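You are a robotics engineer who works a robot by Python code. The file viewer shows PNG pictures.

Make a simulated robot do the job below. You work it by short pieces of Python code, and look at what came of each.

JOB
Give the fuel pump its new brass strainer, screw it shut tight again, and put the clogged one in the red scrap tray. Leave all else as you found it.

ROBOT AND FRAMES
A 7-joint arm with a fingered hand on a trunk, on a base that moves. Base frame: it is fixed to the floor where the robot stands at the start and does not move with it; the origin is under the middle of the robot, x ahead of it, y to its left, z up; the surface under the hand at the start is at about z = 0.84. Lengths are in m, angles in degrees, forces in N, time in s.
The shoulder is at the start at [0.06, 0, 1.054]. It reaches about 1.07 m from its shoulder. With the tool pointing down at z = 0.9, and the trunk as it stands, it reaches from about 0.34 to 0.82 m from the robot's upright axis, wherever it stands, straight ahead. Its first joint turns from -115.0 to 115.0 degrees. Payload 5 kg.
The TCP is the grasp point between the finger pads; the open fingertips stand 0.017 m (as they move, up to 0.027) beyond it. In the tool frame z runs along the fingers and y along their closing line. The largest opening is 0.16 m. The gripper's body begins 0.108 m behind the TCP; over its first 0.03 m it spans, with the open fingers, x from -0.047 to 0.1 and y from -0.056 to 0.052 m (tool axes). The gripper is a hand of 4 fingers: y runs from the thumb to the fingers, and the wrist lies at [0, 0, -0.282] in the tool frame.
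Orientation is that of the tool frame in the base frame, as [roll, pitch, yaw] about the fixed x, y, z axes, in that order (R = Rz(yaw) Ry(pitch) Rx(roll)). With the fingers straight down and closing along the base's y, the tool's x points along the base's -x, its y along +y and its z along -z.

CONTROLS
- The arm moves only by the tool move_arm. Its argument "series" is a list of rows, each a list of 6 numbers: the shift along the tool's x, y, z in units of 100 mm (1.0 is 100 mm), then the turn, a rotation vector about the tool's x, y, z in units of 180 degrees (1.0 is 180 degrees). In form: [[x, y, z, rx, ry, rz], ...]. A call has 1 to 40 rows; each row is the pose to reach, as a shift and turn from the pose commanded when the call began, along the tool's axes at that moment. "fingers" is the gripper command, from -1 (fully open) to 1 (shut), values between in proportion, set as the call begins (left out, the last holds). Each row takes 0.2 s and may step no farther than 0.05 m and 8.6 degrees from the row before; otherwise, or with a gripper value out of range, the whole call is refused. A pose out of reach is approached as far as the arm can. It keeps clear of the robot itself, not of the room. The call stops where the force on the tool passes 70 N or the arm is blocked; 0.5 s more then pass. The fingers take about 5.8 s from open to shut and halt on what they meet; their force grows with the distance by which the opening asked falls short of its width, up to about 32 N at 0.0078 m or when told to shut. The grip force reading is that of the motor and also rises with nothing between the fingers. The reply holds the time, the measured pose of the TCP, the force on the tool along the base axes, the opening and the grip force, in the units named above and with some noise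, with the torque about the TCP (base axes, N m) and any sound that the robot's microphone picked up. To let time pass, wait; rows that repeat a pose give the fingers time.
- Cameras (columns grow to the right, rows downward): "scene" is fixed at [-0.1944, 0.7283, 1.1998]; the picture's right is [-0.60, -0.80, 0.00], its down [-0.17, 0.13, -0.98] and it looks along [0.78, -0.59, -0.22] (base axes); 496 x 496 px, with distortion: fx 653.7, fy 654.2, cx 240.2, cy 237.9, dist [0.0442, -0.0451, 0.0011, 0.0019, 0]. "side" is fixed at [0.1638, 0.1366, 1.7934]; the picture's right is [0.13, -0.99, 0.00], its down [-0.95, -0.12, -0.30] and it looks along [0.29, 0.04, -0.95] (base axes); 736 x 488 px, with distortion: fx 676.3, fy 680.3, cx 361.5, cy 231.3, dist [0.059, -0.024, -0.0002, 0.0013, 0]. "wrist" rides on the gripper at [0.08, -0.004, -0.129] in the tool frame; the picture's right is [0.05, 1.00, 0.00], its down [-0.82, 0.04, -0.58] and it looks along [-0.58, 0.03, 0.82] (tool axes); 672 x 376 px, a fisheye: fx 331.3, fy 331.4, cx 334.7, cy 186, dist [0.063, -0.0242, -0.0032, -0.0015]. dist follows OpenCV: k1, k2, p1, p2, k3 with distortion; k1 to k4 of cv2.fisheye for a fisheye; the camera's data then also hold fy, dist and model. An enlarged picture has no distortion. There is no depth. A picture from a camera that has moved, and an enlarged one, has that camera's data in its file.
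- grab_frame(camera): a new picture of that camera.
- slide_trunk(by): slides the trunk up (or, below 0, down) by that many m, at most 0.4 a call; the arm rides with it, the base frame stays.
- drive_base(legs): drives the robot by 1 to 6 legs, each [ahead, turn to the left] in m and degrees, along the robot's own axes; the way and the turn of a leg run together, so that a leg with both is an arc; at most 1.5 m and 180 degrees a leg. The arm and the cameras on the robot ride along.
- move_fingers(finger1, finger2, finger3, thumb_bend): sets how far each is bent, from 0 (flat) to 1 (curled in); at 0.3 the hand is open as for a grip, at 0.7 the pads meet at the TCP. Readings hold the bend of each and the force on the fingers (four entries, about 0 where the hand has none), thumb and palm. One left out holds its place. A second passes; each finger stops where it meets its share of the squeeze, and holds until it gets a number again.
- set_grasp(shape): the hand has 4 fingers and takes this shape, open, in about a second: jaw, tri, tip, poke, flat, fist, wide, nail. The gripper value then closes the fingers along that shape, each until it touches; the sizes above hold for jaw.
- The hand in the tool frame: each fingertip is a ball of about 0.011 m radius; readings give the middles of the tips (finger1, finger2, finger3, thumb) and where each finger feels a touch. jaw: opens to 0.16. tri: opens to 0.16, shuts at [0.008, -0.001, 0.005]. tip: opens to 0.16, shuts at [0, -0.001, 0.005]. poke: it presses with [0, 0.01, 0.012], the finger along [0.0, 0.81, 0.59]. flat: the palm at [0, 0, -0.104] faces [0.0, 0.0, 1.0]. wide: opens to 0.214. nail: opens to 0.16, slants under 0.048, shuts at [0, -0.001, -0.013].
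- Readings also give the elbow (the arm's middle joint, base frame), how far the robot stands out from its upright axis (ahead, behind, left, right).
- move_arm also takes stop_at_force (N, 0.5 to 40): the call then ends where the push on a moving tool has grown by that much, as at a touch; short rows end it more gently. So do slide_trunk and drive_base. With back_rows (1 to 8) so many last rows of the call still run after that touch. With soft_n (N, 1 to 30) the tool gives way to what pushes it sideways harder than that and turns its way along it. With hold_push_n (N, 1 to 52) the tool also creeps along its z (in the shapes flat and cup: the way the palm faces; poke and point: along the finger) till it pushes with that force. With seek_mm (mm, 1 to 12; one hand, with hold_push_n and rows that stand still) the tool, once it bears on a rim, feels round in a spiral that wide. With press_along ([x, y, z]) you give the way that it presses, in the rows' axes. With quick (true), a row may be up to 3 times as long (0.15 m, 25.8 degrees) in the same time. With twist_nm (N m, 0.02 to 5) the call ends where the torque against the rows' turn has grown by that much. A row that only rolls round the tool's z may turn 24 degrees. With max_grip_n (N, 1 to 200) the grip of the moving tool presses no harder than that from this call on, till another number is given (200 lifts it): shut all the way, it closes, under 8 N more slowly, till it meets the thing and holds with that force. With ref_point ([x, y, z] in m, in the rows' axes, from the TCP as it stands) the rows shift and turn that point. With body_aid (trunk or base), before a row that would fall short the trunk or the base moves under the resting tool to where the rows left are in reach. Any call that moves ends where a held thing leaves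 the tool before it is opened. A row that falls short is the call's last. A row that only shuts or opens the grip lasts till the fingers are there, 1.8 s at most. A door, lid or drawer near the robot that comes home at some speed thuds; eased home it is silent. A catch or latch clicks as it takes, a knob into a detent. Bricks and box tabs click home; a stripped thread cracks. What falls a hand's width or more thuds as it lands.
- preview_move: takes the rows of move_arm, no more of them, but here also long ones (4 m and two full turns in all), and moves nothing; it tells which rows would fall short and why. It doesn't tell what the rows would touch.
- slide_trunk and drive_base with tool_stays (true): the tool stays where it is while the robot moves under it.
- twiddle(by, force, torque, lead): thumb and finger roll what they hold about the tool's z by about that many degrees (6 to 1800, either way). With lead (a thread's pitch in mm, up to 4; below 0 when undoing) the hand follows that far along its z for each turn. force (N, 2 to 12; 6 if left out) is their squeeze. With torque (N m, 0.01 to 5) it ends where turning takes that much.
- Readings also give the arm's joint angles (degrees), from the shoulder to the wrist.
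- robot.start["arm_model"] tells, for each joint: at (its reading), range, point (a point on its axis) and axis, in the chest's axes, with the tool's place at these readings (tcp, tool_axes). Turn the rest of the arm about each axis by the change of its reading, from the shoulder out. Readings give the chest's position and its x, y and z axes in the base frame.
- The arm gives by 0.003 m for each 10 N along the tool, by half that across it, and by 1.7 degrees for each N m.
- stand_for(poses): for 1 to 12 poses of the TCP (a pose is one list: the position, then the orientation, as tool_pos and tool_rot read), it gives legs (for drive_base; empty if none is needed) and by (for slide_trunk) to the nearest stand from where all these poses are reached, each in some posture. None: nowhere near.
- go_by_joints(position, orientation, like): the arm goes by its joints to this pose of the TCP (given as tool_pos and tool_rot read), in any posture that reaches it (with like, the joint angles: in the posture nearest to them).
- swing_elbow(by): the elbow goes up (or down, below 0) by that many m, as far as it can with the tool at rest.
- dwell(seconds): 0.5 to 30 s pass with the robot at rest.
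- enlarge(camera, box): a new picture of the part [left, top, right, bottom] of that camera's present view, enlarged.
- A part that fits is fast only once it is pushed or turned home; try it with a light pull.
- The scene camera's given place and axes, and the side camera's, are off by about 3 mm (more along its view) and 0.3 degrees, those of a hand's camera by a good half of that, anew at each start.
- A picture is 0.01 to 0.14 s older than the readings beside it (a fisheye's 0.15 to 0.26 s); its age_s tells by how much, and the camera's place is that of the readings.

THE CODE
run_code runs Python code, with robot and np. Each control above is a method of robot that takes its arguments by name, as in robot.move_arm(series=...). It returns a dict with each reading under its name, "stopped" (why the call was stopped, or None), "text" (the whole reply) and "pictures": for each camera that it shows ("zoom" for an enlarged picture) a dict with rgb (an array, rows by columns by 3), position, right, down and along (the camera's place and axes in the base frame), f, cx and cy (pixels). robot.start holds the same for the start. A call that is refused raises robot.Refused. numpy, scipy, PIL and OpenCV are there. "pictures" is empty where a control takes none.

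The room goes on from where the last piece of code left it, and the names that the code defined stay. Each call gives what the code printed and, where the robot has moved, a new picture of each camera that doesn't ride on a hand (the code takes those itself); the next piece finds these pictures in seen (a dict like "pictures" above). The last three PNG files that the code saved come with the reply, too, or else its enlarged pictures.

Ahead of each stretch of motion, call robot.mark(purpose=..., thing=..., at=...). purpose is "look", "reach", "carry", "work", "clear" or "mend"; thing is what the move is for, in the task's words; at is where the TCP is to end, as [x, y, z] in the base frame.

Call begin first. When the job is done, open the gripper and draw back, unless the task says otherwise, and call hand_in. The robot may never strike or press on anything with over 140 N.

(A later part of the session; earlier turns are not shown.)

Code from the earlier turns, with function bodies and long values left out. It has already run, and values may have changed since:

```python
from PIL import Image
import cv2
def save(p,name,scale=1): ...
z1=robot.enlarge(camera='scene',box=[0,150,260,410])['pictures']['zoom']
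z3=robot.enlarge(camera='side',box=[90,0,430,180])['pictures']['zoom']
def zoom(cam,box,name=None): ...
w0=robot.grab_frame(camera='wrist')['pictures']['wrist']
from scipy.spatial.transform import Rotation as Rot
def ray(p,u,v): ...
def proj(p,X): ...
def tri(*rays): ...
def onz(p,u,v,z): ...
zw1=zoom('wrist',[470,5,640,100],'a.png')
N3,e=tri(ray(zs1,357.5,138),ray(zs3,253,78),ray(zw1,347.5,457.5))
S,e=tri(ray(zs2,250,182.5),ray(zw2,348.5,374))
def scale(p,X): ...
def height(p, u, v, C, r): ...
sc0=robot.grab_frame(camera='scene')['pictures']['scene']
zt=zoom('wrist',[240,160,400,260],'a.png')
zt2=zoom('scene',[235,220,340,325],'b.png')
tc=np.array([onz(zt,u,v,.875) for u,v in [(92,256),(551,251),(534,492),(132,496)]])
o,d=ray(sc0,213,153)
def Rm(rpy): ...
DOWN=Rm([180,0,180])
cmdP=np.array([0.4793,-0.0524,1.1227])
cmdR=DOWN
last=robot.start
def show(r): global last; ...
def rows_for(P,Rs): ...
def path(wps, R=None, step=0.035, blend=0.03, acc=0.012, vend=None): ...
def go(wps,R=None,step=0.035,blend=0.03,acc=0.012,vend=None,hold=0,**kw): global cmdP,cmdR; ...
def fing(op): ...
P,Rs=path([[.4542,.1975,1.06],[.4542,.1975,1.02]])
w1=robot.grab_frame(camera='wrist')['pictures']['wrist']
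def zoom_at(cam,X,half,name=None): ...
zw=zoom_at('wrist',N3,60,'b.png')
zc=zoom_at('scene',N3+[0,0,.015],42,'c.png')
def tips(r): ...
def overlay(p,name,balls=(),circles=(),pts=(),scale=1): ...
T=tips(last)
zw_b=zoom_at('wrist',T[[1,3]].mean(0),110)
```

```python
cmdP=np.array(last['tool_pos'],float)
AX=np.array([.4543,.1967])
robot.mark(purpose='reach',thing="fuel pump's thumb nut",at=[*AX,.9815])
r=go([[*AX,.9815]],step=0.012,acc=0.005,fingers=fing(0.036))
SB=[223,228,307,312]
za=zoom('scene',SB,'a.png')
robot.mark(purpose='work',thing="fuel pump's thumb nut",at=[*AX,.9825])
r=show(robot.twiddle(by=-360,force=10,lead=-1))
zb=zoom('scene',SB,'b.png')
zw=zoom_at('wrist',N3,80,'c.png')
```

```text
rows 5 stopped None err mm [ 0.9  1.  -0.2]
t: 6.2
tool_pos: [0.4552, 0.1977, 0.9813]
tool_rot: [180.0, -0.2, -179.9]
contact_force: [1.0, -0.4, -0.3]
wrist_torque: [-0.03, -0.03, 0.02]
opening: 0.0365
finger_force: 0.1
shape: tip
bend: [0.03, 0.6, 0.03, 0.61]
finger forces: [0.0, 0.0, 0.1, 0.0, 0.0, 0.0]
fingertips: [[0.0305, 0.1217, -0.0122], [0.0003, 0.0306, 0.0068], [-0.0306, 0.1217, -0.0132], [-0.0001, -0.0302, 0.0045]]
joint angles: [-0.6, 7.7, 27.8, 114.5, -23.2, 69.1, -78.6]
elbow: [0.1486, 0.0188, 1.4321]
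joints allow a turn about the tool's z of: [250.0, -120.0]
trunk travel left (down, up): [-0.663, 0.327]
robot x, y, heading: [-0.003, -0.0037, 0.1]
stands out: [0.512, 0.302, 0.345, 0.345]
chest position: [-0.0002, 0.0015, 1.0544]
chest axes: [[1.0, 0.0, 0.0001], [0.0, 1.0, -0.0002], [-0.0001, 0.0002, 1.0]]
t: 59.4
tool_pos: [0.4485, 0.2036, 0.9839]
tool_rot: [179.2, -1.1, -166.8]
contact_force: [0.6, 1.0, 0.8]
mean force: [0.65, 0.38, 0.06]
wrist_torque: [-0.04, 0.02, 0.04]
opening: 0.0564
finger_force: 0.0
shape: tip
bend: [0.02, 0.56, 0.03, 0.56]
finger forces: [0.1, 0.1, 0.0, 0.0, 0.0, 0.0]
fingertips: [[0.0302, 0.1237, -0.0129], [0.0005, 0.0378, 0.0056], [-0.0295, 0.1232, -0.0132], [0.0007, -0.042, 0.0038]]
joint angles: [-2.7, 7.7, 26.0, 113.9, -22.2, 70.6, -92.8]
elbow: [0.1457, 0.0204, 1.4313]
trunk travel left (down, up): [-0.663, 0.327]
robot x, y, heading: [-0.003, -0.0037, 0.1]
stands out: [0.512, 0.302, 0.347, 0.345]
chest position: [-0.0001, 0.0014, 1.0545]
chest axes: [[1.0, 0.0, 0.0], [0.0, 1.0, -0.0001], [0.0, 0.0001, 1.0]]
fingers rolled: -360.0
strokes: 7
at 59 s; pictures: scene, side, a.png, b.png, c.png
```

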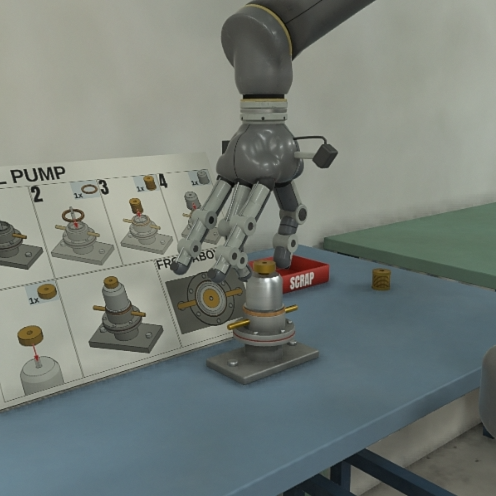

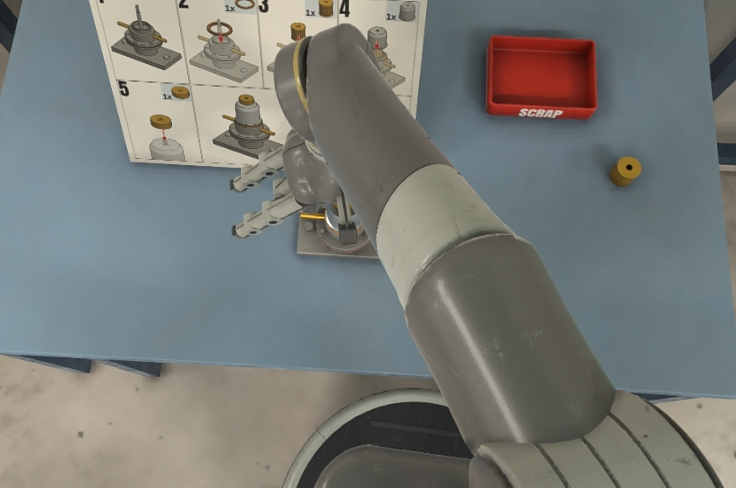

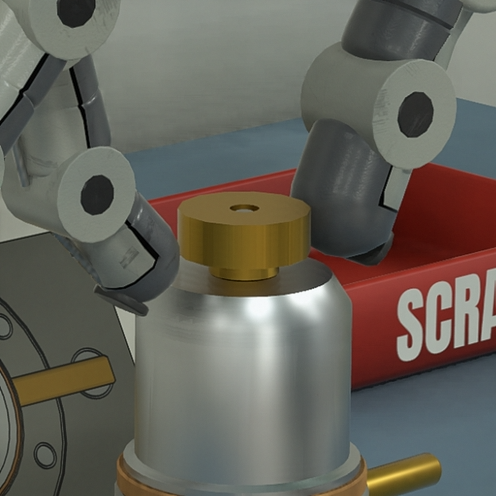

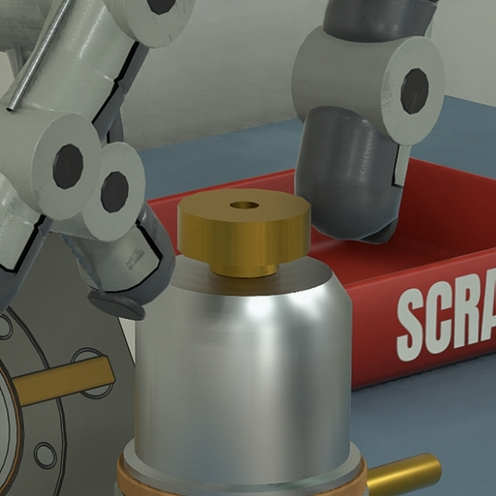

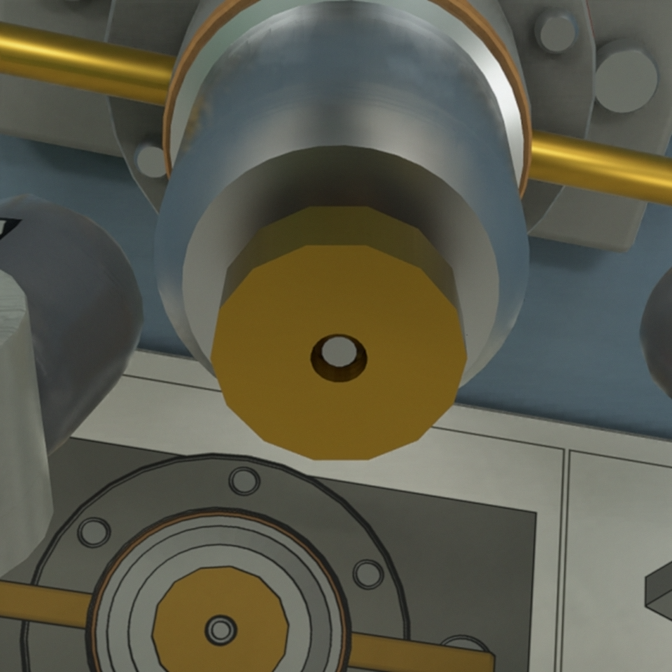

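```python
B=[tri(ray(z3,*a),ray(z1,*b)) for a,b in [((702,255),(445,181)),((713,53),(394,36)),((537,46),(301,45)),((456,243),(293,211)),((459,409),(346,377)),((216,230),(105,248))]]
for b in B: print(b)
Bp=np.array([b[0] for b in B]);c0=Bp.mean(0);nB=np.linalg.svd(Bp-c0)[2][2];nB*=-np.sign(nB[0]);print(nB)
for z in (.98,1.0):
    m=9
    for yaw in range(0,360,5):
        R=Rm([180,0,yaw])
        for q,rr in [([.03,.1235,-.013],.014),([-.03,.1235,-.013],.014),([.1,0,-.11],.02)]:
            m=min(m,(np.array([*AX,z])+R.apply(q)-c0)@nB-rr)
    print(z,'clearance',m)
print(onz(zw,339,357.5,.9807))
def nut_top(p,x0=215,x1=275):
    # first row of brass in the scene zoom, subpixel
    a=np.asarray(p['rgb']).astype(float)[:,x0:x1].mean(1)
    y=(a[:,1]-a[:,2])
    i=np.argmax(y>35); return i-1+(35-y[i-1])/(y[i]-y[i-1])
print(nut_top(za),nut_top(zb),scale(za,N3))
print(last['text'][-200:], last['stopped'])
```

```text
(array([0.621 , 0.1243, 0.9632]), [2.08, 2.08])
(array([0.684 , 0.1327, 1.0793]), [0.8, 0.8])
(array([0.6736, 0.2308, 1.0805]), [0.81, 0.81])
(array([0.6076, 0.2779, 0.9644]), [0.74, 0.74])
(array([0.5414, 0.275 , 0.8523]), [0.74, 0.74])
(array([0.5967, 0.4292, 0.9646]), [0.33, 0.33])
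[-0.8683 -0.0699  0.4912]
0.98 clearance 0.027574323263105348
1.0 clearance 0.03739750684017618
[0.4558 0.1975 0.9807]
192.765873015873 189.76659959758553 0.00022415698160638763
0.0037, 0.1]
stands out: [0.512, 0.302, 0.347, 0.345]
chest position: [-0.0001, 0.0014, 1.0545]
chest axes: [[1.0, 0.0, 0.0], [0.0, 1.0, -0.0001], [0.0, 0.0001, 1.0]]
fingers rolled: -360.0
strokes: 7 None
at 59 s; pictures: none, as the robot has not moved
```

```python
T=tips(last);print(T)
zb=zoom('scene',SB)
overlay(zb,'a.png',balls=[(T[1],.010),(T[3],.012)],circles=[(N3,.015)],pts=[N3],scale=2)
zw_c=zoom_at('wrist',T[[1,3]].mean(0),130)
overlay(zw_c,'b.png',balls=[(T[1],.010),(T[3],.012)],circles=[(N3,.015)],pts=[N3],scale=1.5)
print({k:v for k,v in zw_c.items() if k!='rgb'})
R=Rm(last['tool_rot']);print(R.inv().apply(zw_c['position']-last['tool_pos']),R.inv().apply([zw_c['right'],zw_c['down'],zw_c['along']]))
R=Rm(robot.start['tool_rot']);print(R.inv().apply(w0['position']-robot.start['tool_pos']),R.inv().apply([w0['right'],w0['down'],w0['along']]))
w2=robot.grab_frame(camera='wrist')['pictures']['wrist']; save(w2,'c.png',1.5)
```

```text
[[0.3912 0.317  0.9991]
 [0.4393 0.2403 0.9788]
 [0.4494 0.3302 0.9982]
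 [0.4573 0.1626 0.9795]]
{'position': array([0.3751, 0.1797, 1.1156]), 'right': array([-0.277 ,  0.9607,  0.0145]), 'down': array([0.7964, 0.2211, 0.5629]), 'along': array([ 0.5376,  0.1675, -0.8264]), 'f': 761.9, 'cx': 346.4, 'cy': 419.2, 'age_s': 0.188}
[ 0.0794 -0.0047 -0.1303] [[ 0.0506  0.9987  0.0004]
 [-0.8149  0.0415 -0.5781]
 [-0.5774  0.0289  0.8159]]
[ 0.0803 -0.0033 -0.1277] [[ 0.0501  0.9988  0.0009]
 [-0.8149  0.0414 -0.5782]
 [-0.5775  0.0282  0.8159]]
at 59 s; pictures: a.png, b.png, c.png
```

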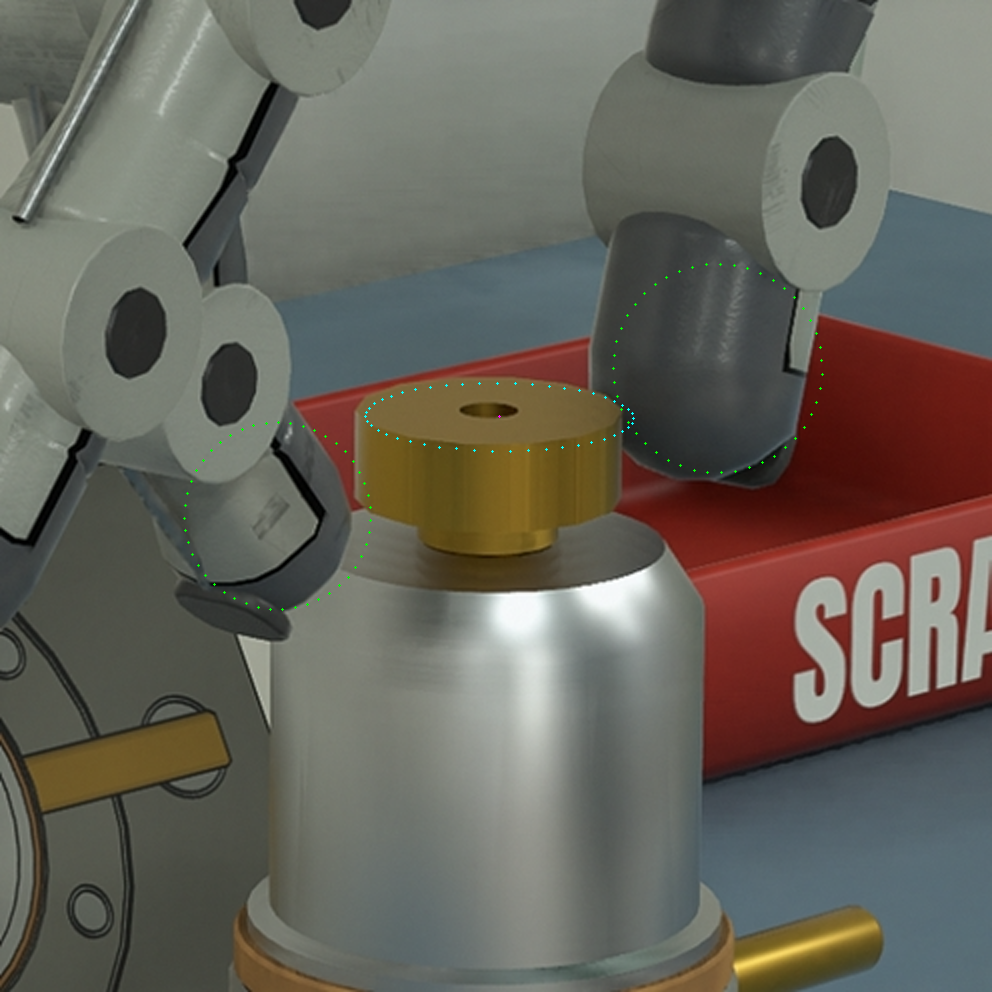

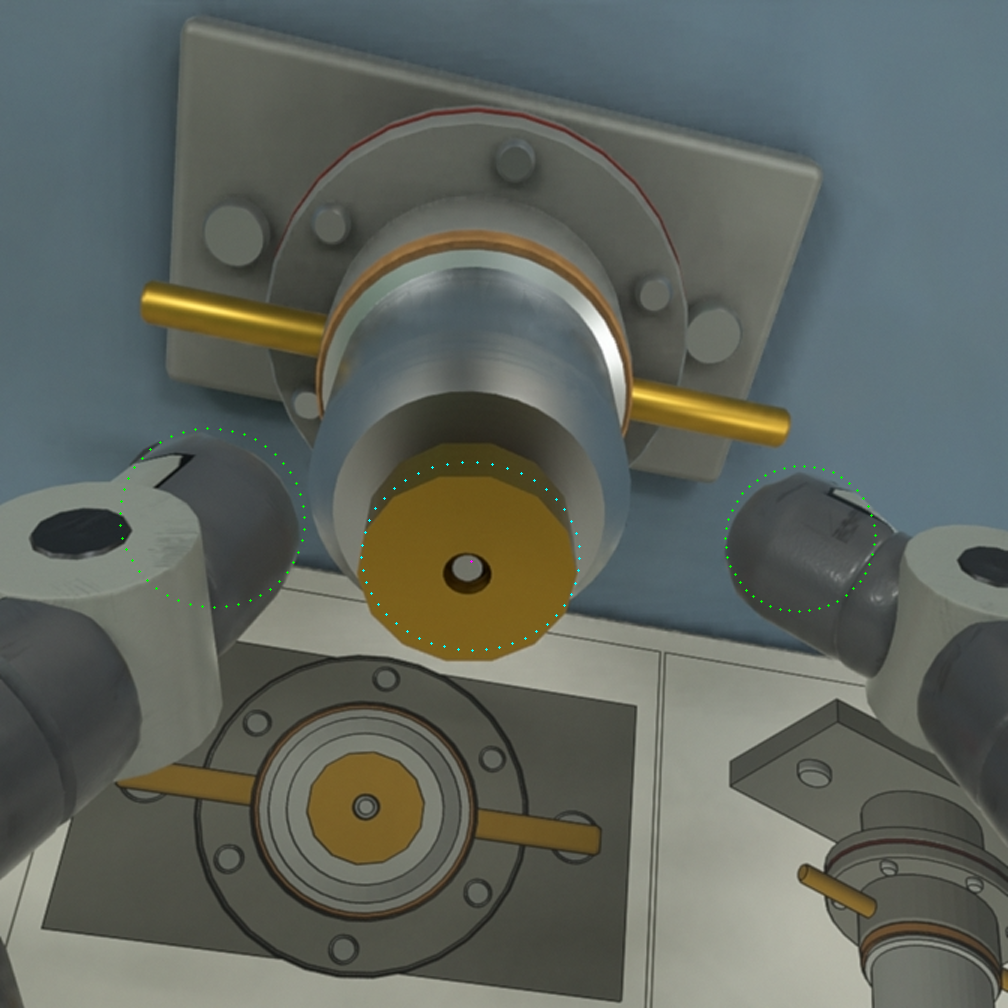

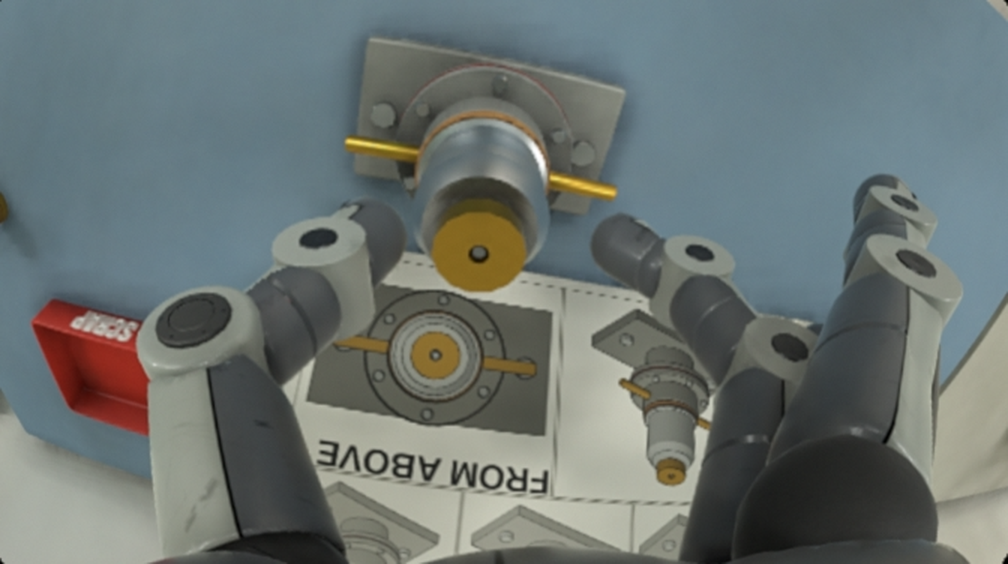

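```python
CAMP=np.array([0.08,-0.004,-0.129])
def toolcam(p):
    q=dict(p); q['position']=CAMP.copy(); q['right']=np.array([0.0503,0.9987,0.0006]);q['down']=np.array([-0.8149,0.0414,-0.5782]);q['along']=np.array([-0.5775,0.0286,0.8159]);return q
def basecam(p,pos,R):
    q=toolcam(p); q['position']=np.array(pos)+R.apply(q['position'])
    for k in('right','down','along'): q[k]=R.apply(q[k])
    return q
Rh=Rm([-179.9,-0.2,-179.9]);ph=np.array([0.4536,0.197,1.0119])
print(Rh.inv().apply(w1['position']-ph))
print('hover',onz(basecam(zw_b,ph,Rh),522.3/1.5-.17,405.5/1.5-.17,.98))
print('now',onz(basecam(zw,last['tool_pos'],Rm(last['tool_rot'])),339,357.5,.9807))
print('start',onz(basecam(zw1,robot.start['tool_pos'],Rm(robot.start['tool_rot'])),347.5,457.5,.98))
ft=np.array(last['fingertips'])
overlay(toolcam(zw_c),'a.png',balls=[(ft[1]*[0,1,1],.010),(ft[3]*[0,1,1],.012)],pts=[[0,0,.003]],scale=1.5)
overlay(toolcam(zw_b),'b.png',balls=[(np.array([0,.0351,.0061]),.010),(np.array([0,-.0378,.0045]),.012)],pts=[[0,0,.032]],scale=1.5)
```

```text
[ 0.0808 -0.0041 -0.1276]
hover [0.4541 0.1969 0.98  ]
now [0.4544 0.1979 0.9807]
start [0.4542 0.1981 0.98  ]
at 59 s; pictures: a.png, b.png
```

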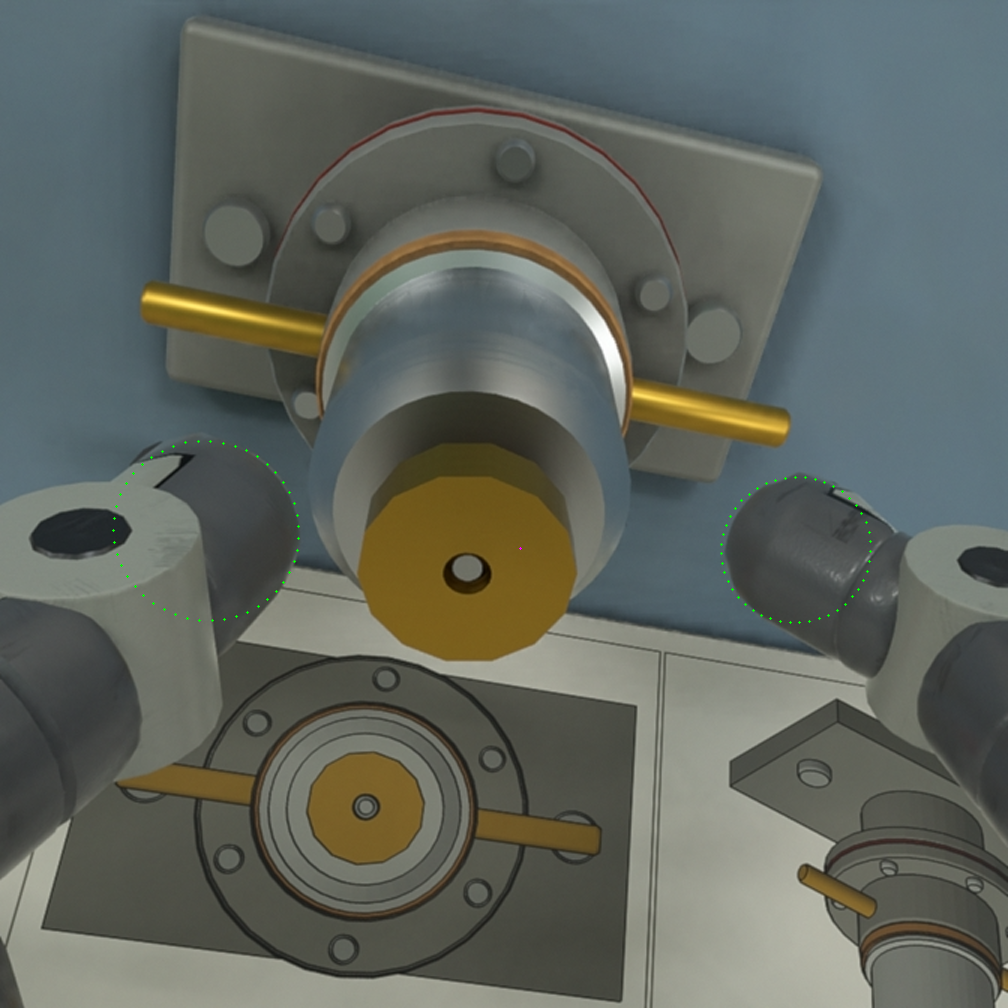

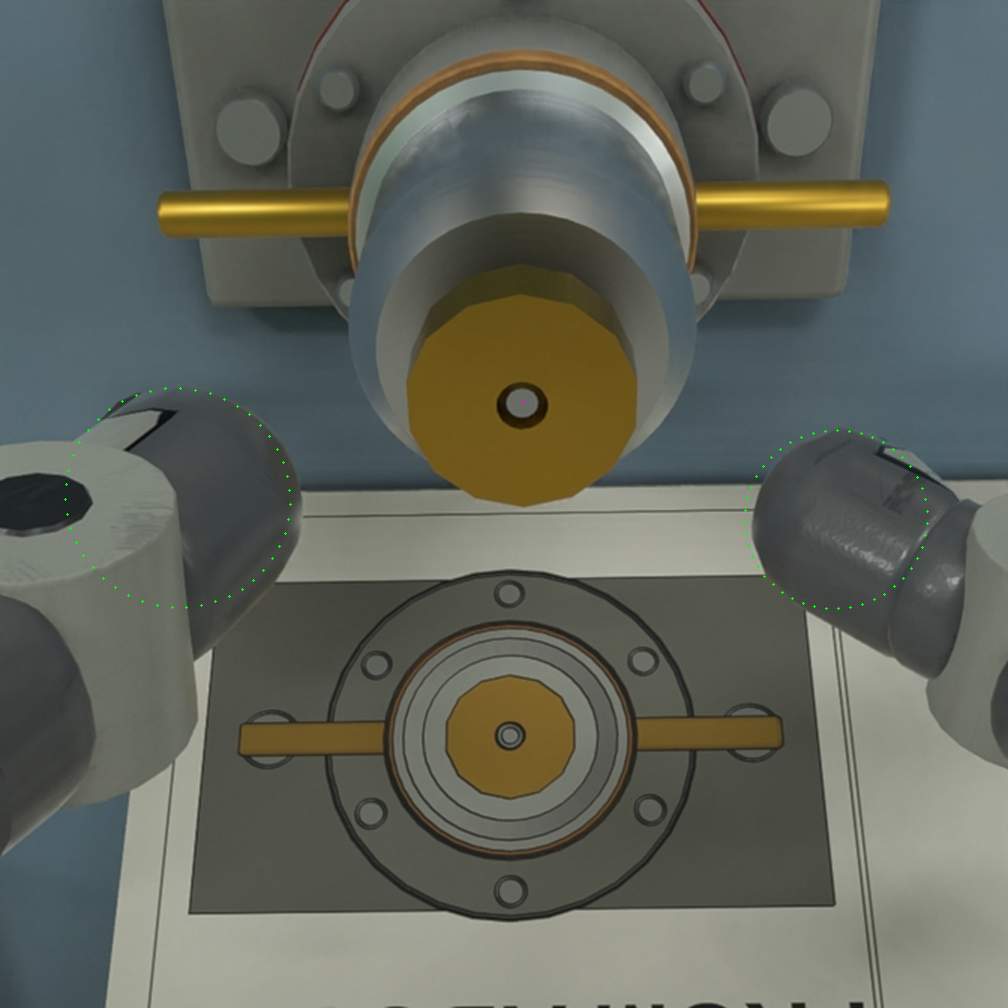

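```python
AX=np.array([.4543,.1972])
cmdP=np.array(last['tool_pos'],float); cmdR=Rm(last['tool_rot'])
def RZ(phi): return DOWN*Rot.from_euler('z',phi,degrees=True)
def unwrap_rows(rows):
    prev=np.zeros(3)
    for r in rows:
        v=np.array(r[3:]);n=np.linalg.norm(v)
        if n>1e-9:
            c=[v,v*(n-2)/n,v*(n+2)/n]; v=min(c,key=lambda x:np.linalg.norm(x-prev))
        r[3:]=[float(x) for x in v]; prev=v
    return rows
def run(P,Rs,quiet=False,**kw):
    global cmdP,cmdR,last
    r=robot.move_arm(series=unwrap_rows(rows_for(P,Rs)),**kw)
    if r['stopped']:
        cmdP=np.array(r['tool_pos'],float); cmdR=Rm(r['tool_rot'])
    else:
        cmdP=np.array(P[-1],float); cmdR=Rs[-1]
    last=r
    if quiet: brief(r)
    else: print(r['text'])
    return r
def brief(r):
    ex={k:v for k,v in r.items() if k not in robot.start and k not in("joints allow a turn about the tool's z of",)}
    print('t',r['t'],'pos',r['tool_pos'],'rot',r['tool_rot'],'F',r['contact_force'],'M',r['wrist_torque'],'op',r['opening'],'grip',r['finger_force'],'tips',r['fingertips'][1],r['fingertips'][3],'j7',r['joint angles'][6],'stop',r['stopped'],ex)
tgt=np.array([*AX,.982])
phis=[-8,-1,7]+list(np.linspace(7,225,11)[1:])+[230]
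P=[cmdP+(tgt-cmdP)*f for f in (.45,.85,1)]+[tgt]*(len(phis)-3)
Rs=[RZ(p) for p in phis]
robot.mark(purpose='work',thing="fuel pump's thumb nut",at=list(tgt))
try:
    r=run(P,Rs,fingers=fing(0.040)); PHI=230
except robot.Refused as e: print('refused',e)
WB=[274,100,394,220]
zw=zoom('wrist',WB)
overlay(toolcam(zw),'a.png',circles=[([0,0,.982-.9807],.0148)],pts=[[0,0,.982-.9807]])
zoom('scene',SB,'b.png');
```

```text
t: 62.6
tool_pos: [0.4552, 0.197, 0.9827]
tool_rot: [179.9, 0.0, -50.4]
contact_force: [-0.5, -0.4, -0.8]
wrist_torque: [0.01, -0.01, 0.0]
opening: 0.0386
finger_force: 0.0
shape: tip
bend: [0.01, 0.6, 0.01, 0.61]
finger forces: [0.0, 0.0, 0.1, 0.0, 0.1, 0.1]
fingertips: [[0.0303, 0.1244, -0.0148], [-0.0001, 0.0313, 0.0064], [-0.0299, 0.1244, -0.0153], [0.0003, -0.0334, 0.0041]]
joint angles: [-19.9, 7.0, 7.0, 114.2, -20.0, 69.3, 148.6]
elbow: [0.14, 0.0327, 1.4348]
joints allow a turn about the tool's z of: [20.0, -320.0]
trunk travel left (down, up): [-0.663, 0.327]
robot x, y, heading: [-0.003, -0.0037, 0.1]
stands out: [0.536, 0.302, 0.345, 0.345]
chest position: [-0.0, 0.0015, 1.0545]
chest axes: [[1.0, 0.0, -0.0001], [0.0, 1.0, -0.0002], [0.0001, 0.0002, 1.0]]
at 63 s; pictures: scene, side, a.png, b.png
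```

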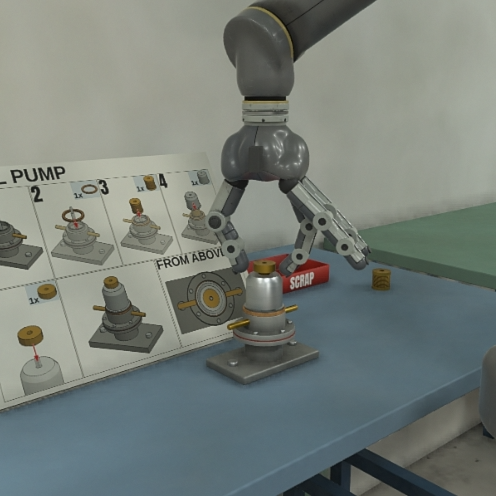

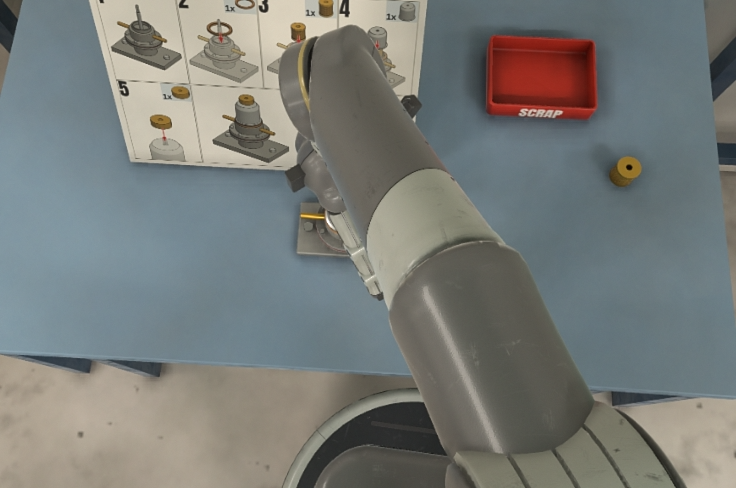

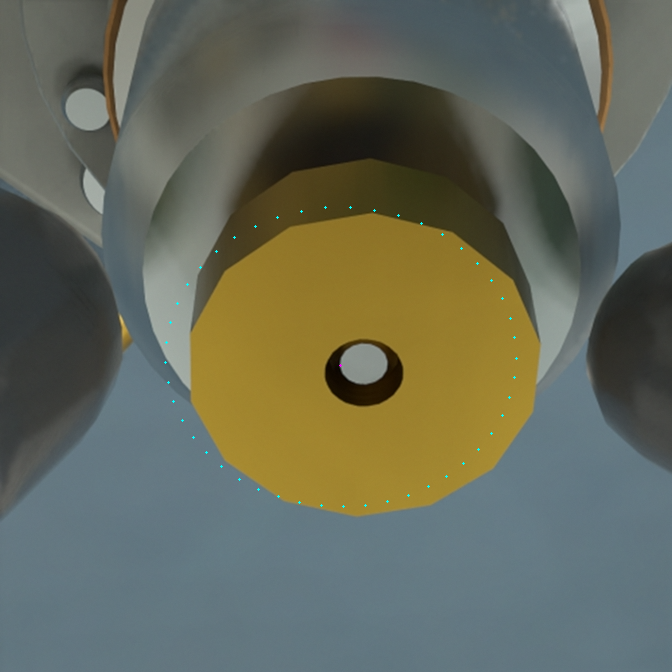

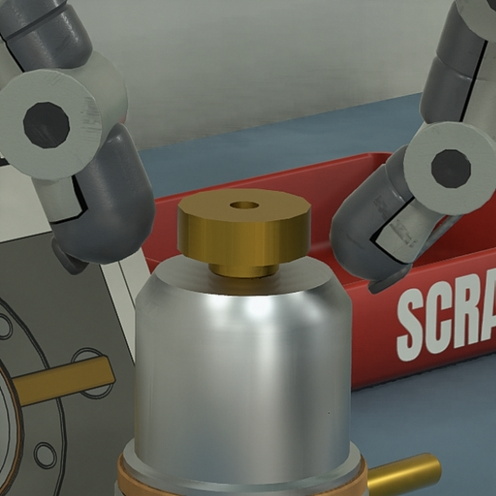

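```python
e2=onz(basecam(zw,last['tool_pos'],Rm(last['tool_rot'])),364,372.5,.9807)[:2]
e1=np.array([.45425,.1975])
A=np.block([[np.eye(2),RZ(0).as_matrix()[:2,:2]],[np.eye(2),RZ(230).as_matrix()[:2,:2]]])
sol=np.linalg.solve(A,np.r_[e1,e2]);print(e2,sol)
AX=sol[:2].copy()
cmdP=0.7*np.array(last['tool_pos'])+0.3*cmdP
tgt=np.array([*AX,.9818])
robot.mark(purpose='work',thing="fuel pump's thumb nut",at=[*AX,.9826])
r=run([tgt]*3,[cmdR]*3,quiet=True,fingers=1,max_grip_n=10)
zw=zoom('wrist',WB,'a.png')
def roll(phi1,dz=0,step=23,**kw):
    global PHI
    d=phi1-PHI; n=int(np.ceil(abs(d)/step))+1
    w=np.ones(n); w[0]=w[-1]=.5
    fr=np.cumsum(w)/w.sum()
    P=[cmdP+[0,0,dz*f] for f in fr]; Rs=[RZ(PHI+d*f) for f in fr]
    r=run(P,Rs,quiet=True,**kw)
    if r['stopped']:
        base=-(r['tool_rot'][2]-180); est=r['joint angles'][6]+80
        PHI=base+360*round((est-base)/360)
    else: PHI=phi1
    return r
if r['finger_force']>6:
    try: r=roll(-70,dz=0.00085,twist_nm=0.4)
    except robot.Refused as e: print('refused',e)
print(last['text'])
zw2_=zoom('wrist',WB,'b.png')
zb=zoom('scene',SB,'c.png'); print(nut_top(zb))
```

```text
[0.4529 0.1965] [ 0.4538  0.1967 -0.0004  0.0008]
t 63.6 pos [0.4539, 0.1956, 0.9807] rot [179.7, 0.1, -50.1] F [1.1, -0.3, -0.2] M [0.0, 0.01, 0.0] op 0.0253 grip 10.1 tips [0.0012, 0.0222, 0.006] [0.0004, -0.0277, 0.0039] j7 148.5 stop None {'mean force': [-0.03, 0.0, 0.88], 'touch': [None, [-0.0012, 0.0148, 0.0077], None, [0.0003, -0.0171, 0.0059]]}
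t 67.1 pos [0.4543, 0.1943, 0.9823] rot [-179.9, -0.2, -109.7] F [1.1, -3.4, 0.5] M [-0.03, 0.06, -0.08] op 0.0241 grip 10.4 tips [0.0, 0.0211, 0.0061] [0.0002, -0.0231, 0.0039] j7 -149.2 stop None {'touch': [None, [0.0024, 0.0178, 0.0152], None, [0.0005, -0.0139, 0.0043]]}
t: 67.1
tool_pos: [0.4543, 0.1943, 0.9823]
tool_rot: [-179.9, -0.2, -109.7]
contact_force: [1.1, -3.4, 0.5]
wrist_torque: [-0.03, 0.06, -0.08]
opening: 0.0241
finger_force: 10.4
shape: tip
bend: [0.27, 0.64, 0.27, 0.64]
finger forces: [0.0, 8.3, 0.0, 0.1, 9.7, 0.0]
fingertips: [[0.03, 0.0955, 0.0052], [0.0, 0.0211, 0.0061], [-0.03, 0.0939, 0.0047], [0.0002, -0.0231, 0.0039]]
touch: [-, [0.0024, 0.0178, 0.0152], -, [0.0005, -0.0139, 0.0043]]
joint angles: [-1.2, 7.3, 27.0, 114.7, -23.1, 69.2, -149.2]
elbow: [0.1454, 0.0208, 1.4364]
joints allow a turn about the tool's z of: [320.0, -20.0]
trunk travel left (down, up): [-0.663, 0.327]
robot x, y, heading: [-0.003, -0.0037, 0.1]
stands out: [0.534, 0.302, 0.345, 0.345]
chest position: [-0.0, 0.0012, 1.0545]
chest axes: [[1.0, -0.0002, -0.0001], [0.0002, 1.0, 0.0001], [0.0001, -0.0001, 1.0]]
3.9999999999999956
at 67 s; pictures: scene, side, a.png, b.png, c.png
```

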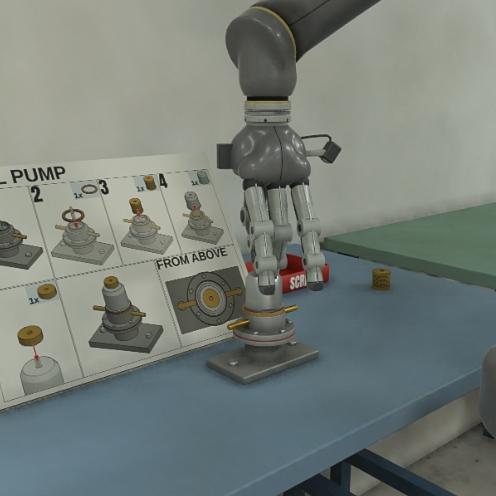

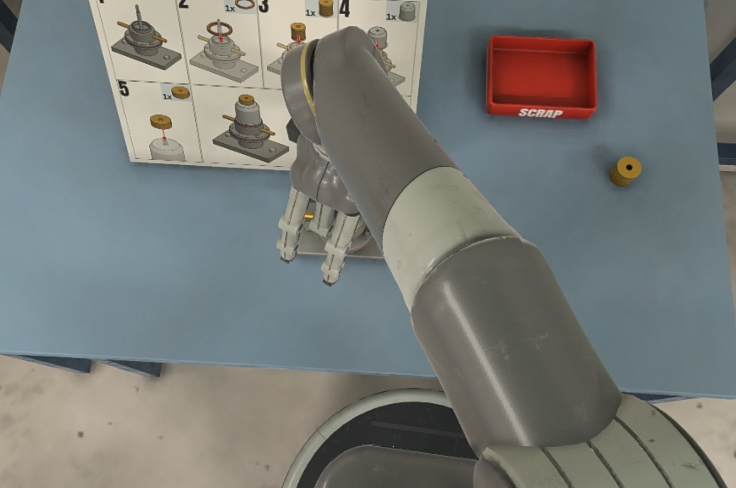

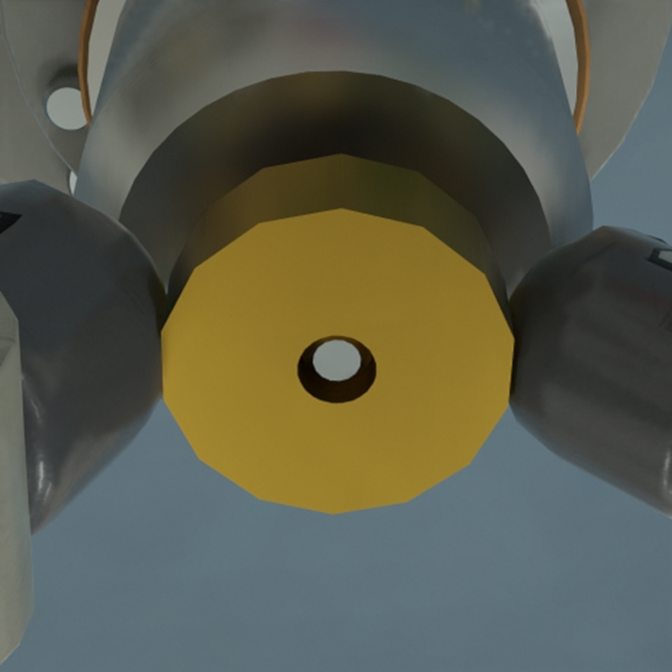

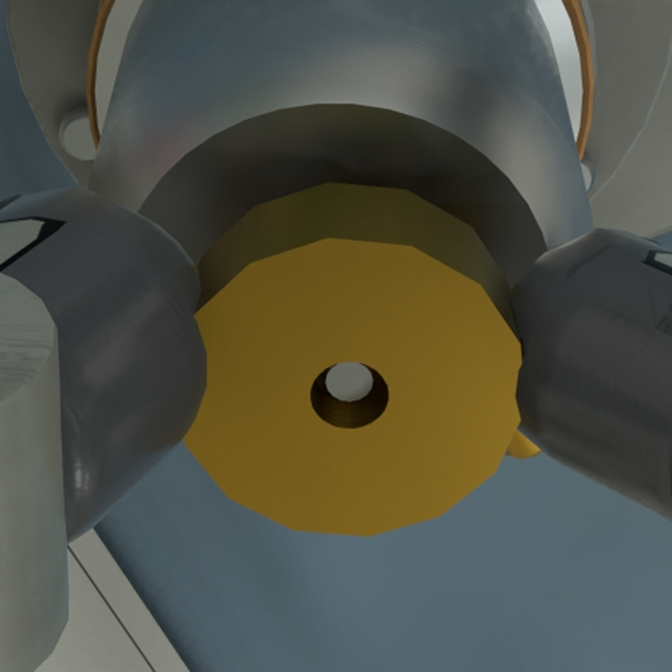

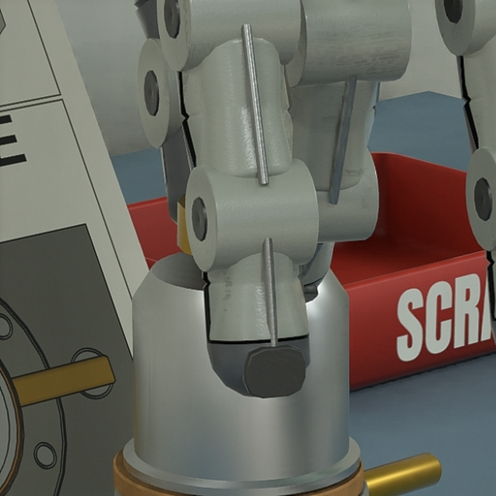

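```python
def roll(phi1,dp=(0,0,0),step=23,pre=0,post=0,**kw):
    global PHI
    d=phi1-PHI; n=int(np.ceil(abs(d)/step))+1
    w=np.ones(n); w[0]=w[-1]=.5
    fr=np.r_[np.zeros(pre),np.cumsum(w)/w.sum(),np.ones(post)]
    P=[cmdP+np.array(dp)*f for f in fr]; Rs=[RZ(PHI+d*f) for f in fr]
    r=run(P,Rs,quiet=True,**kw)
    if r['stopped']:
        base=-(r['tool_rot'][2]-180); est=r['joint angles'][6]+80
        PHI=base+360*round((est-base)/360)
    else: PHI=phi1
    return r
from scipy import ndimage as ndi
def hole(p,seed=(345,465)):
    a=cv2.GaussianBlur(np.asarray(p['rgb']).astype(np.float32),(0,0),1)
    c=np.median(a[seed[1]-8:seed[1]+8,seed[0]-8:seed[0]+8].reshape(-1,3),0)
    m=np.linalg.norm(a-c,axis=2)<0.2*np.linalg.norm(c)
    lab,_=ndi.label(m); m=lab==lab[seed[1],seed[0]]
    h=ndi.binary_fill_holes(m)&~m
    lab,n=ndi.label(h)
    if n==0: return None
    k=np.argmax(ndi.sum(h,lab,range(1,n+1)))+1
    v,u=np.nonzero(lab==k); return np.array([u.mean(),v.mean()]),len(u)
print(hole(zw),hole(zw2_))
cmdP=cmdP-[.0007,.0011,0.0004]   # where the command really is
robot.mark(purpose='work',thing="fuel pump's thumb nut",at=[*AX,.9835])
r=roll(230,dp=np.array([*AX,.9835])-cmdP,pre=2,fingers=fing(.038))
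zw=zoom('wrist',WB,'a.png'); print(hole(zw))
zb=zoom('scene',SB,'b.png'); 
def nut_z(p): return .98+(192.77-nut_top(p))*0.000224/0.97
print(nut_top(zb),nut_z(zb),last['bend'])
```

```text
(array([336.5162, 368.9863]), 4384) (array([349.0446, 394.876 ]), 4257)
t 71.7 pos [0.4552, 0.1969, 0.9833] rot [179.9, 0.1, -50.1] F [-0.1, -0.1, -0.5] M [-0.01, 0.03, -0.02] op 0.0375 grip 0.2 tips [-0.0002, 0.0285, 0.0057] [0.0011, -0.032, 0.0045] j7 148.1 stop None {}
(array([360.7134, 363.3133]), 4347)
186.31969309462914 0.9814895554090753 [0.02, 0.61, 0.03, 0.61]
at 72 s; pictures: scene, side, a.png, b.png
```

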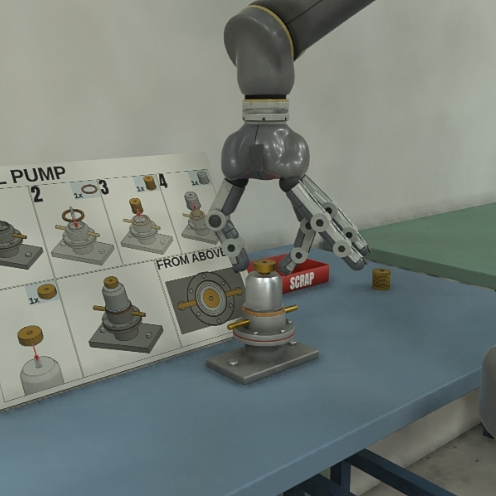

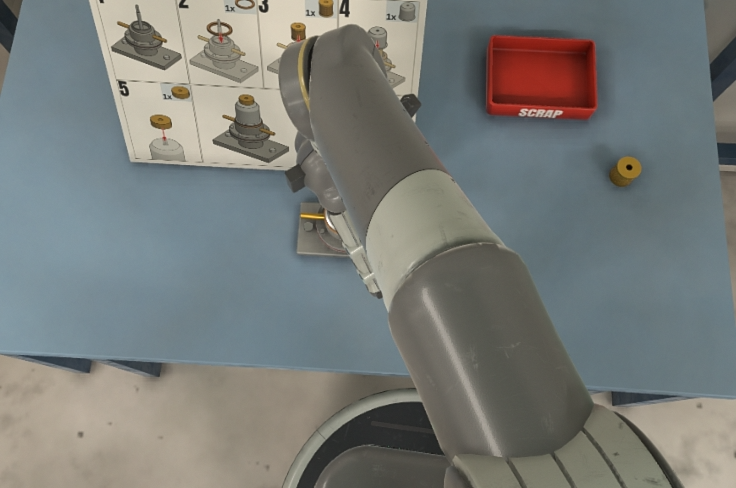

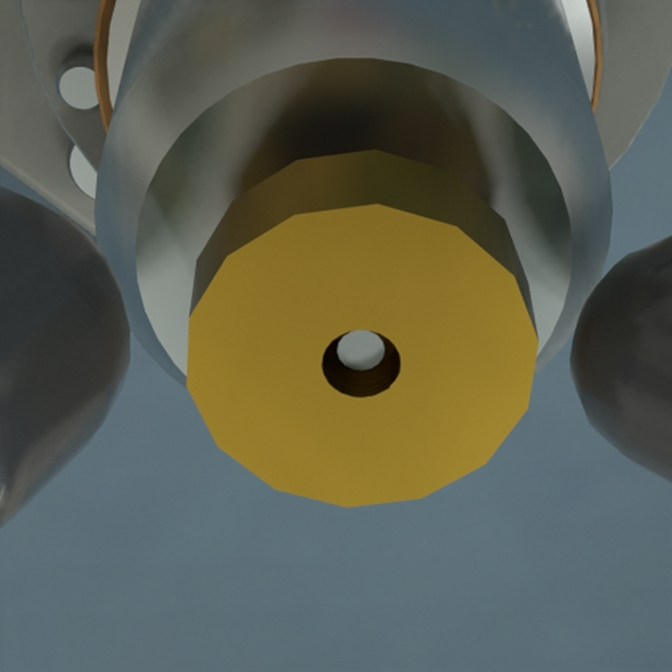

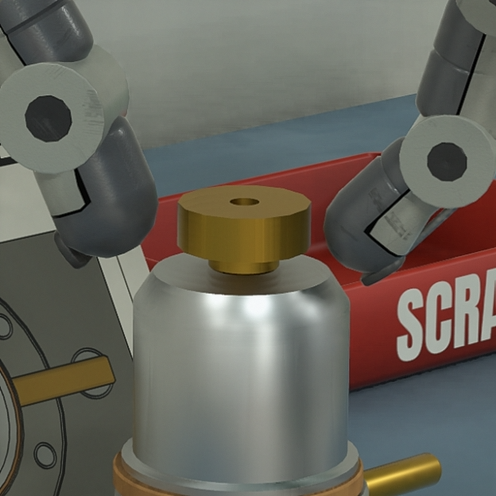

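```python
def shut(n=10,**kw): return run([cmdP],[cmdR],quiet=True,fingers=1,max_grip_n=n,**kw)
NZ=nut_z(zb)
robot.mark(purpose='work',thing="fuel pump's thumb nut",at=[*AX,NZ+.0035])
shut(8)
print(hole(zoom('wrist',WB,'a.png')))
r=roll(-70,dp=[0,0,.0018],post=2,twist_nm=0.4)
print(hole(zoom('wrist',WB,'b.png')),last['bend'],last['finger forces'])
zoom('scene',SB,'c.png');
```

```text
t 73.2 pos [0.4551, 0.1969, 0.9831] rot [179.8, 0.1, -49.9] F [0.3, -0.3, 0.2] M [-0.06, 0.07, -0.04] op 0.0247 grip 7.7 tips [0.0005, 0.0244, 0.0063] [0.0003, -0.0248, 0.0047] j7 147.8 stop None {'mean force': [-0.28, -0.12, 0.2], 'touch': [None, [0.0023, 0.0206, 0.015], None, [-0.0012, -0.0139, 0.0042]]}
(array([358.6544, 362.6964]), 4361)
t 76.7 pos [0.4561, 0.1972, 0.9846] rot [179.9, 0.2, -110.1] F [-0.1, -0.8, -0.2] M [0.02, 0.07, -0.05] op 0.0237 grip 8.1 tips [-0.0004, 0.0229, 0.0072] [0.0008, -0.0256, 0.0053] j7 -149.5 stop None {'mean force': [-0.22, -0.85, -0.07], 'touch': [None, [0.0011, 0.0201, 0.017], None, [-0.0025, -0.0155, 0.0047]]}
(array([348.4542, 349.2031]), 4337) [0.22, 0.64, 0.19, 0.64] [0.0, 7.2, 0.1, 0.1, 7.2, 0.1]
at 77 s; pictures: scene, side, a.png, b.png, c.png
```

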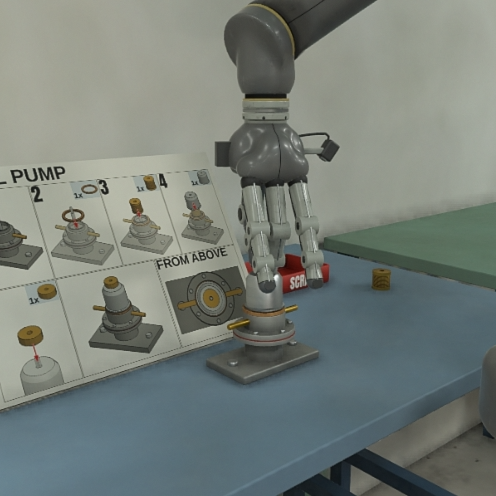

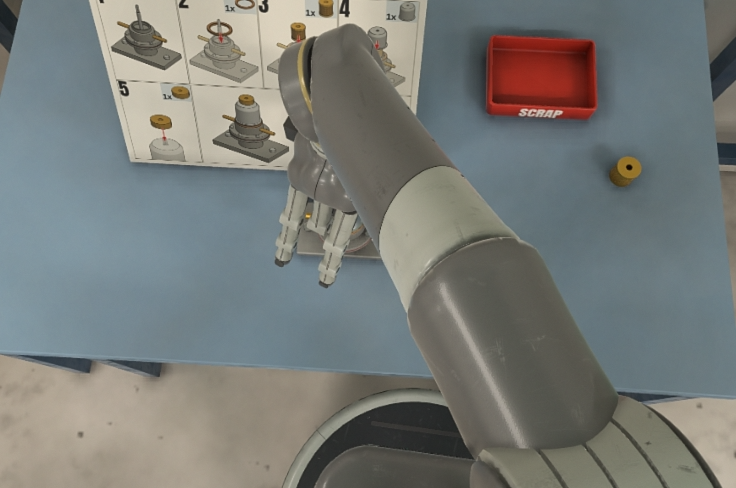

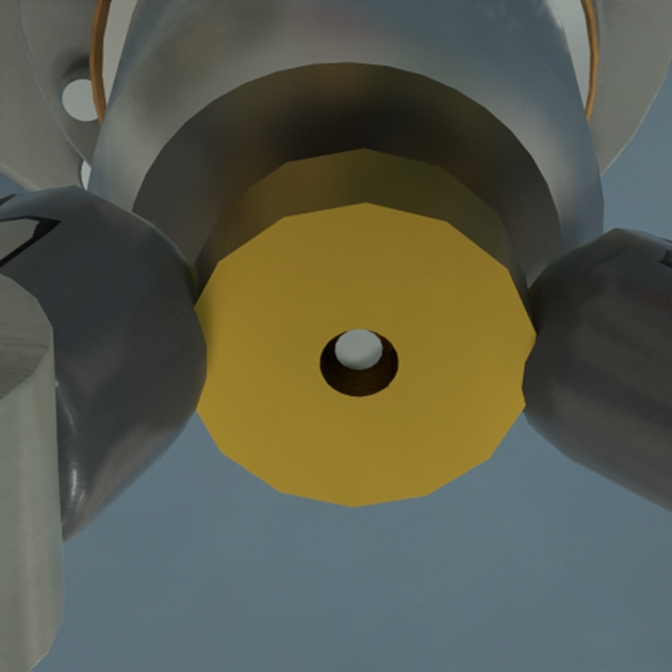

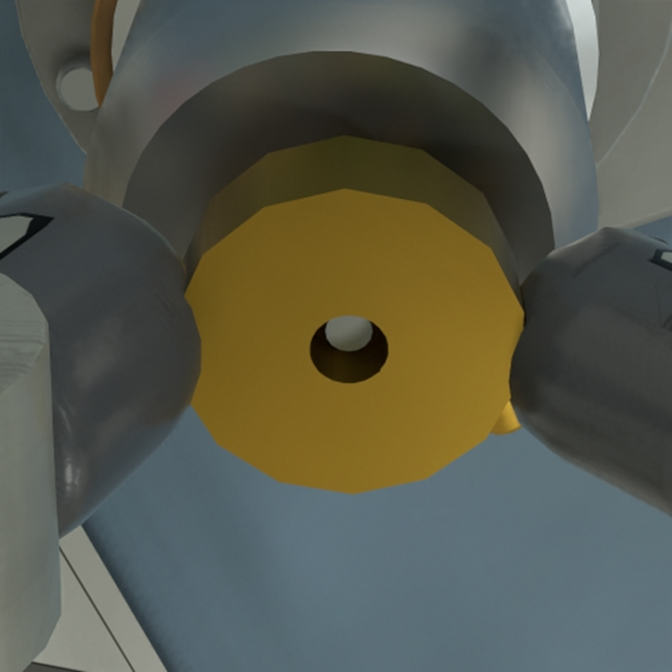

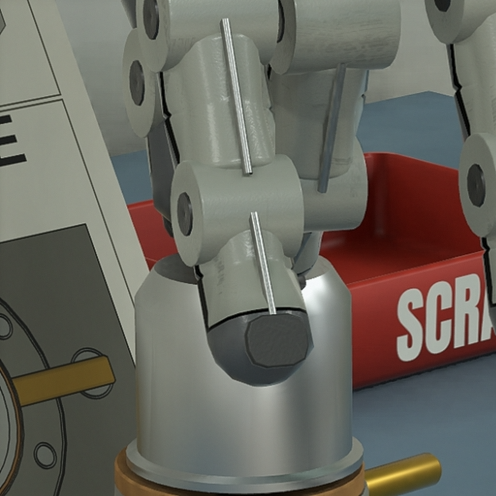

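```python
def nut_top(p,x0=232,x1=256):
    a=np.asarray(p['rgb']).astype(float)[:,x0:x1].mean(1)
    y=(a[:,1]-a[:,2])
    m=(y>35)&(a[:,0]>a[:,1]+8)
    i=next(k for k in range(1,len(y)-6) if m[k:k+5].all())
    return i-1+np.clip((35-y[i-1])/(y[i]-y[i-1]),0,1)
LOG=[]
def undo_stroke(above=.002):
    global NZ
    robot.mark(purpose='work',thing="fuel pump's thumb nut",at=[*AX,NZ+above+.0019])
    r=roll(232,dp=np.array([*AX,NZ+above])-cmdP,pre=2,fingers=fing(.037))
    if r['stopped']: return 'stop'
    z0=nut_z(zoom('scene',SB,'a.png')); h0=hole(zoom('wrist',WB))
    print('  before: nut z',round(z0,5),'hole',h0)
    if h0 is None or np.linalg.norm(h0[0]-[350,363])>35 or abs(z0-NZ)>.001: return 'off'
    shut(8)
    r=roll(-85,dp=[0,0,.0019],post=2,twist_nm=0.4)
    z1_=nut_z(zoom('scene',SB,'b.png')); h1=hole(zoom('wrist',WB,'c.png'))
    print('  after: nut z',round(z1_,5),'rise mm',round((z1_-z0)*1e3,2),'hole',h1)
    LOG.append((z0,z1_,h0,h1)); NZ=z1_
    if r['stopped']: return 'stop'
    if z1_-z0>.00115: return 'free?'
    if z1_-z0<.0006: return 'short'
NZ=.9823
print(undo_stroke(.0028))
```

```text
t 81.5 pos [0.4558, 0.1977, 0.9844] rot [-180.0, 0.1, -52.2] F [0.0, -0.2, 0.5] M [-0.02, 0.0, 0.0] op 0.0373 grip 0.0 tips [-0.0003, 0.0287, 0.0072] [-0.0005, -0.0318, 0.0039] j7 150.1 stop None {}
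  before: nut z 0.9824 hole (array([367.0244, 350.9308]), 4377)
t 83.0 pos [0.456, 0.1977, 0.9841] rot [-179.9, 0.2, -52.1] F [-0.8, -0.1, -0.7] M [-0.01, -0.01, -0.01] op 0.0279 grip 4.2 tips [-0.0004, 0.0255, 0.0059] [-0.0004, -0.0248, 0.0039] j7 150.0 stop None {'mean force': [0.06, -0.14, 0.06], 'touch': [None, [0.0013, 0.0156, 0.0058], None, [0.0017, -0.014, 0.0038]]}
t 86.7 pos [0.4551, 0.197, 0.9863] rot [-179.9, -0.1, -94.6] F [-1.4, -4.5, -0.8] M [-0.02, 0.01, -0.02] op 0.0251 grip 8.2 tips [0.0004, 0.0219, 0.0063] [-0.0004, -0.0248, 0.0039] j7 -163.8 stop None {'mean force': [-0.57, -3.88, -0.37], 'touch': [None, [0.0001, 0.0132, 0.0056], None, [0.0007, -0.0134, 0.004]]}
  after: nut z 0.98309 rise mm 0.69 hole (array([350.7324, 353.6044]), 4365)
None
at 87 s; pictures: scene, side, a.png, b.png, c.png
```

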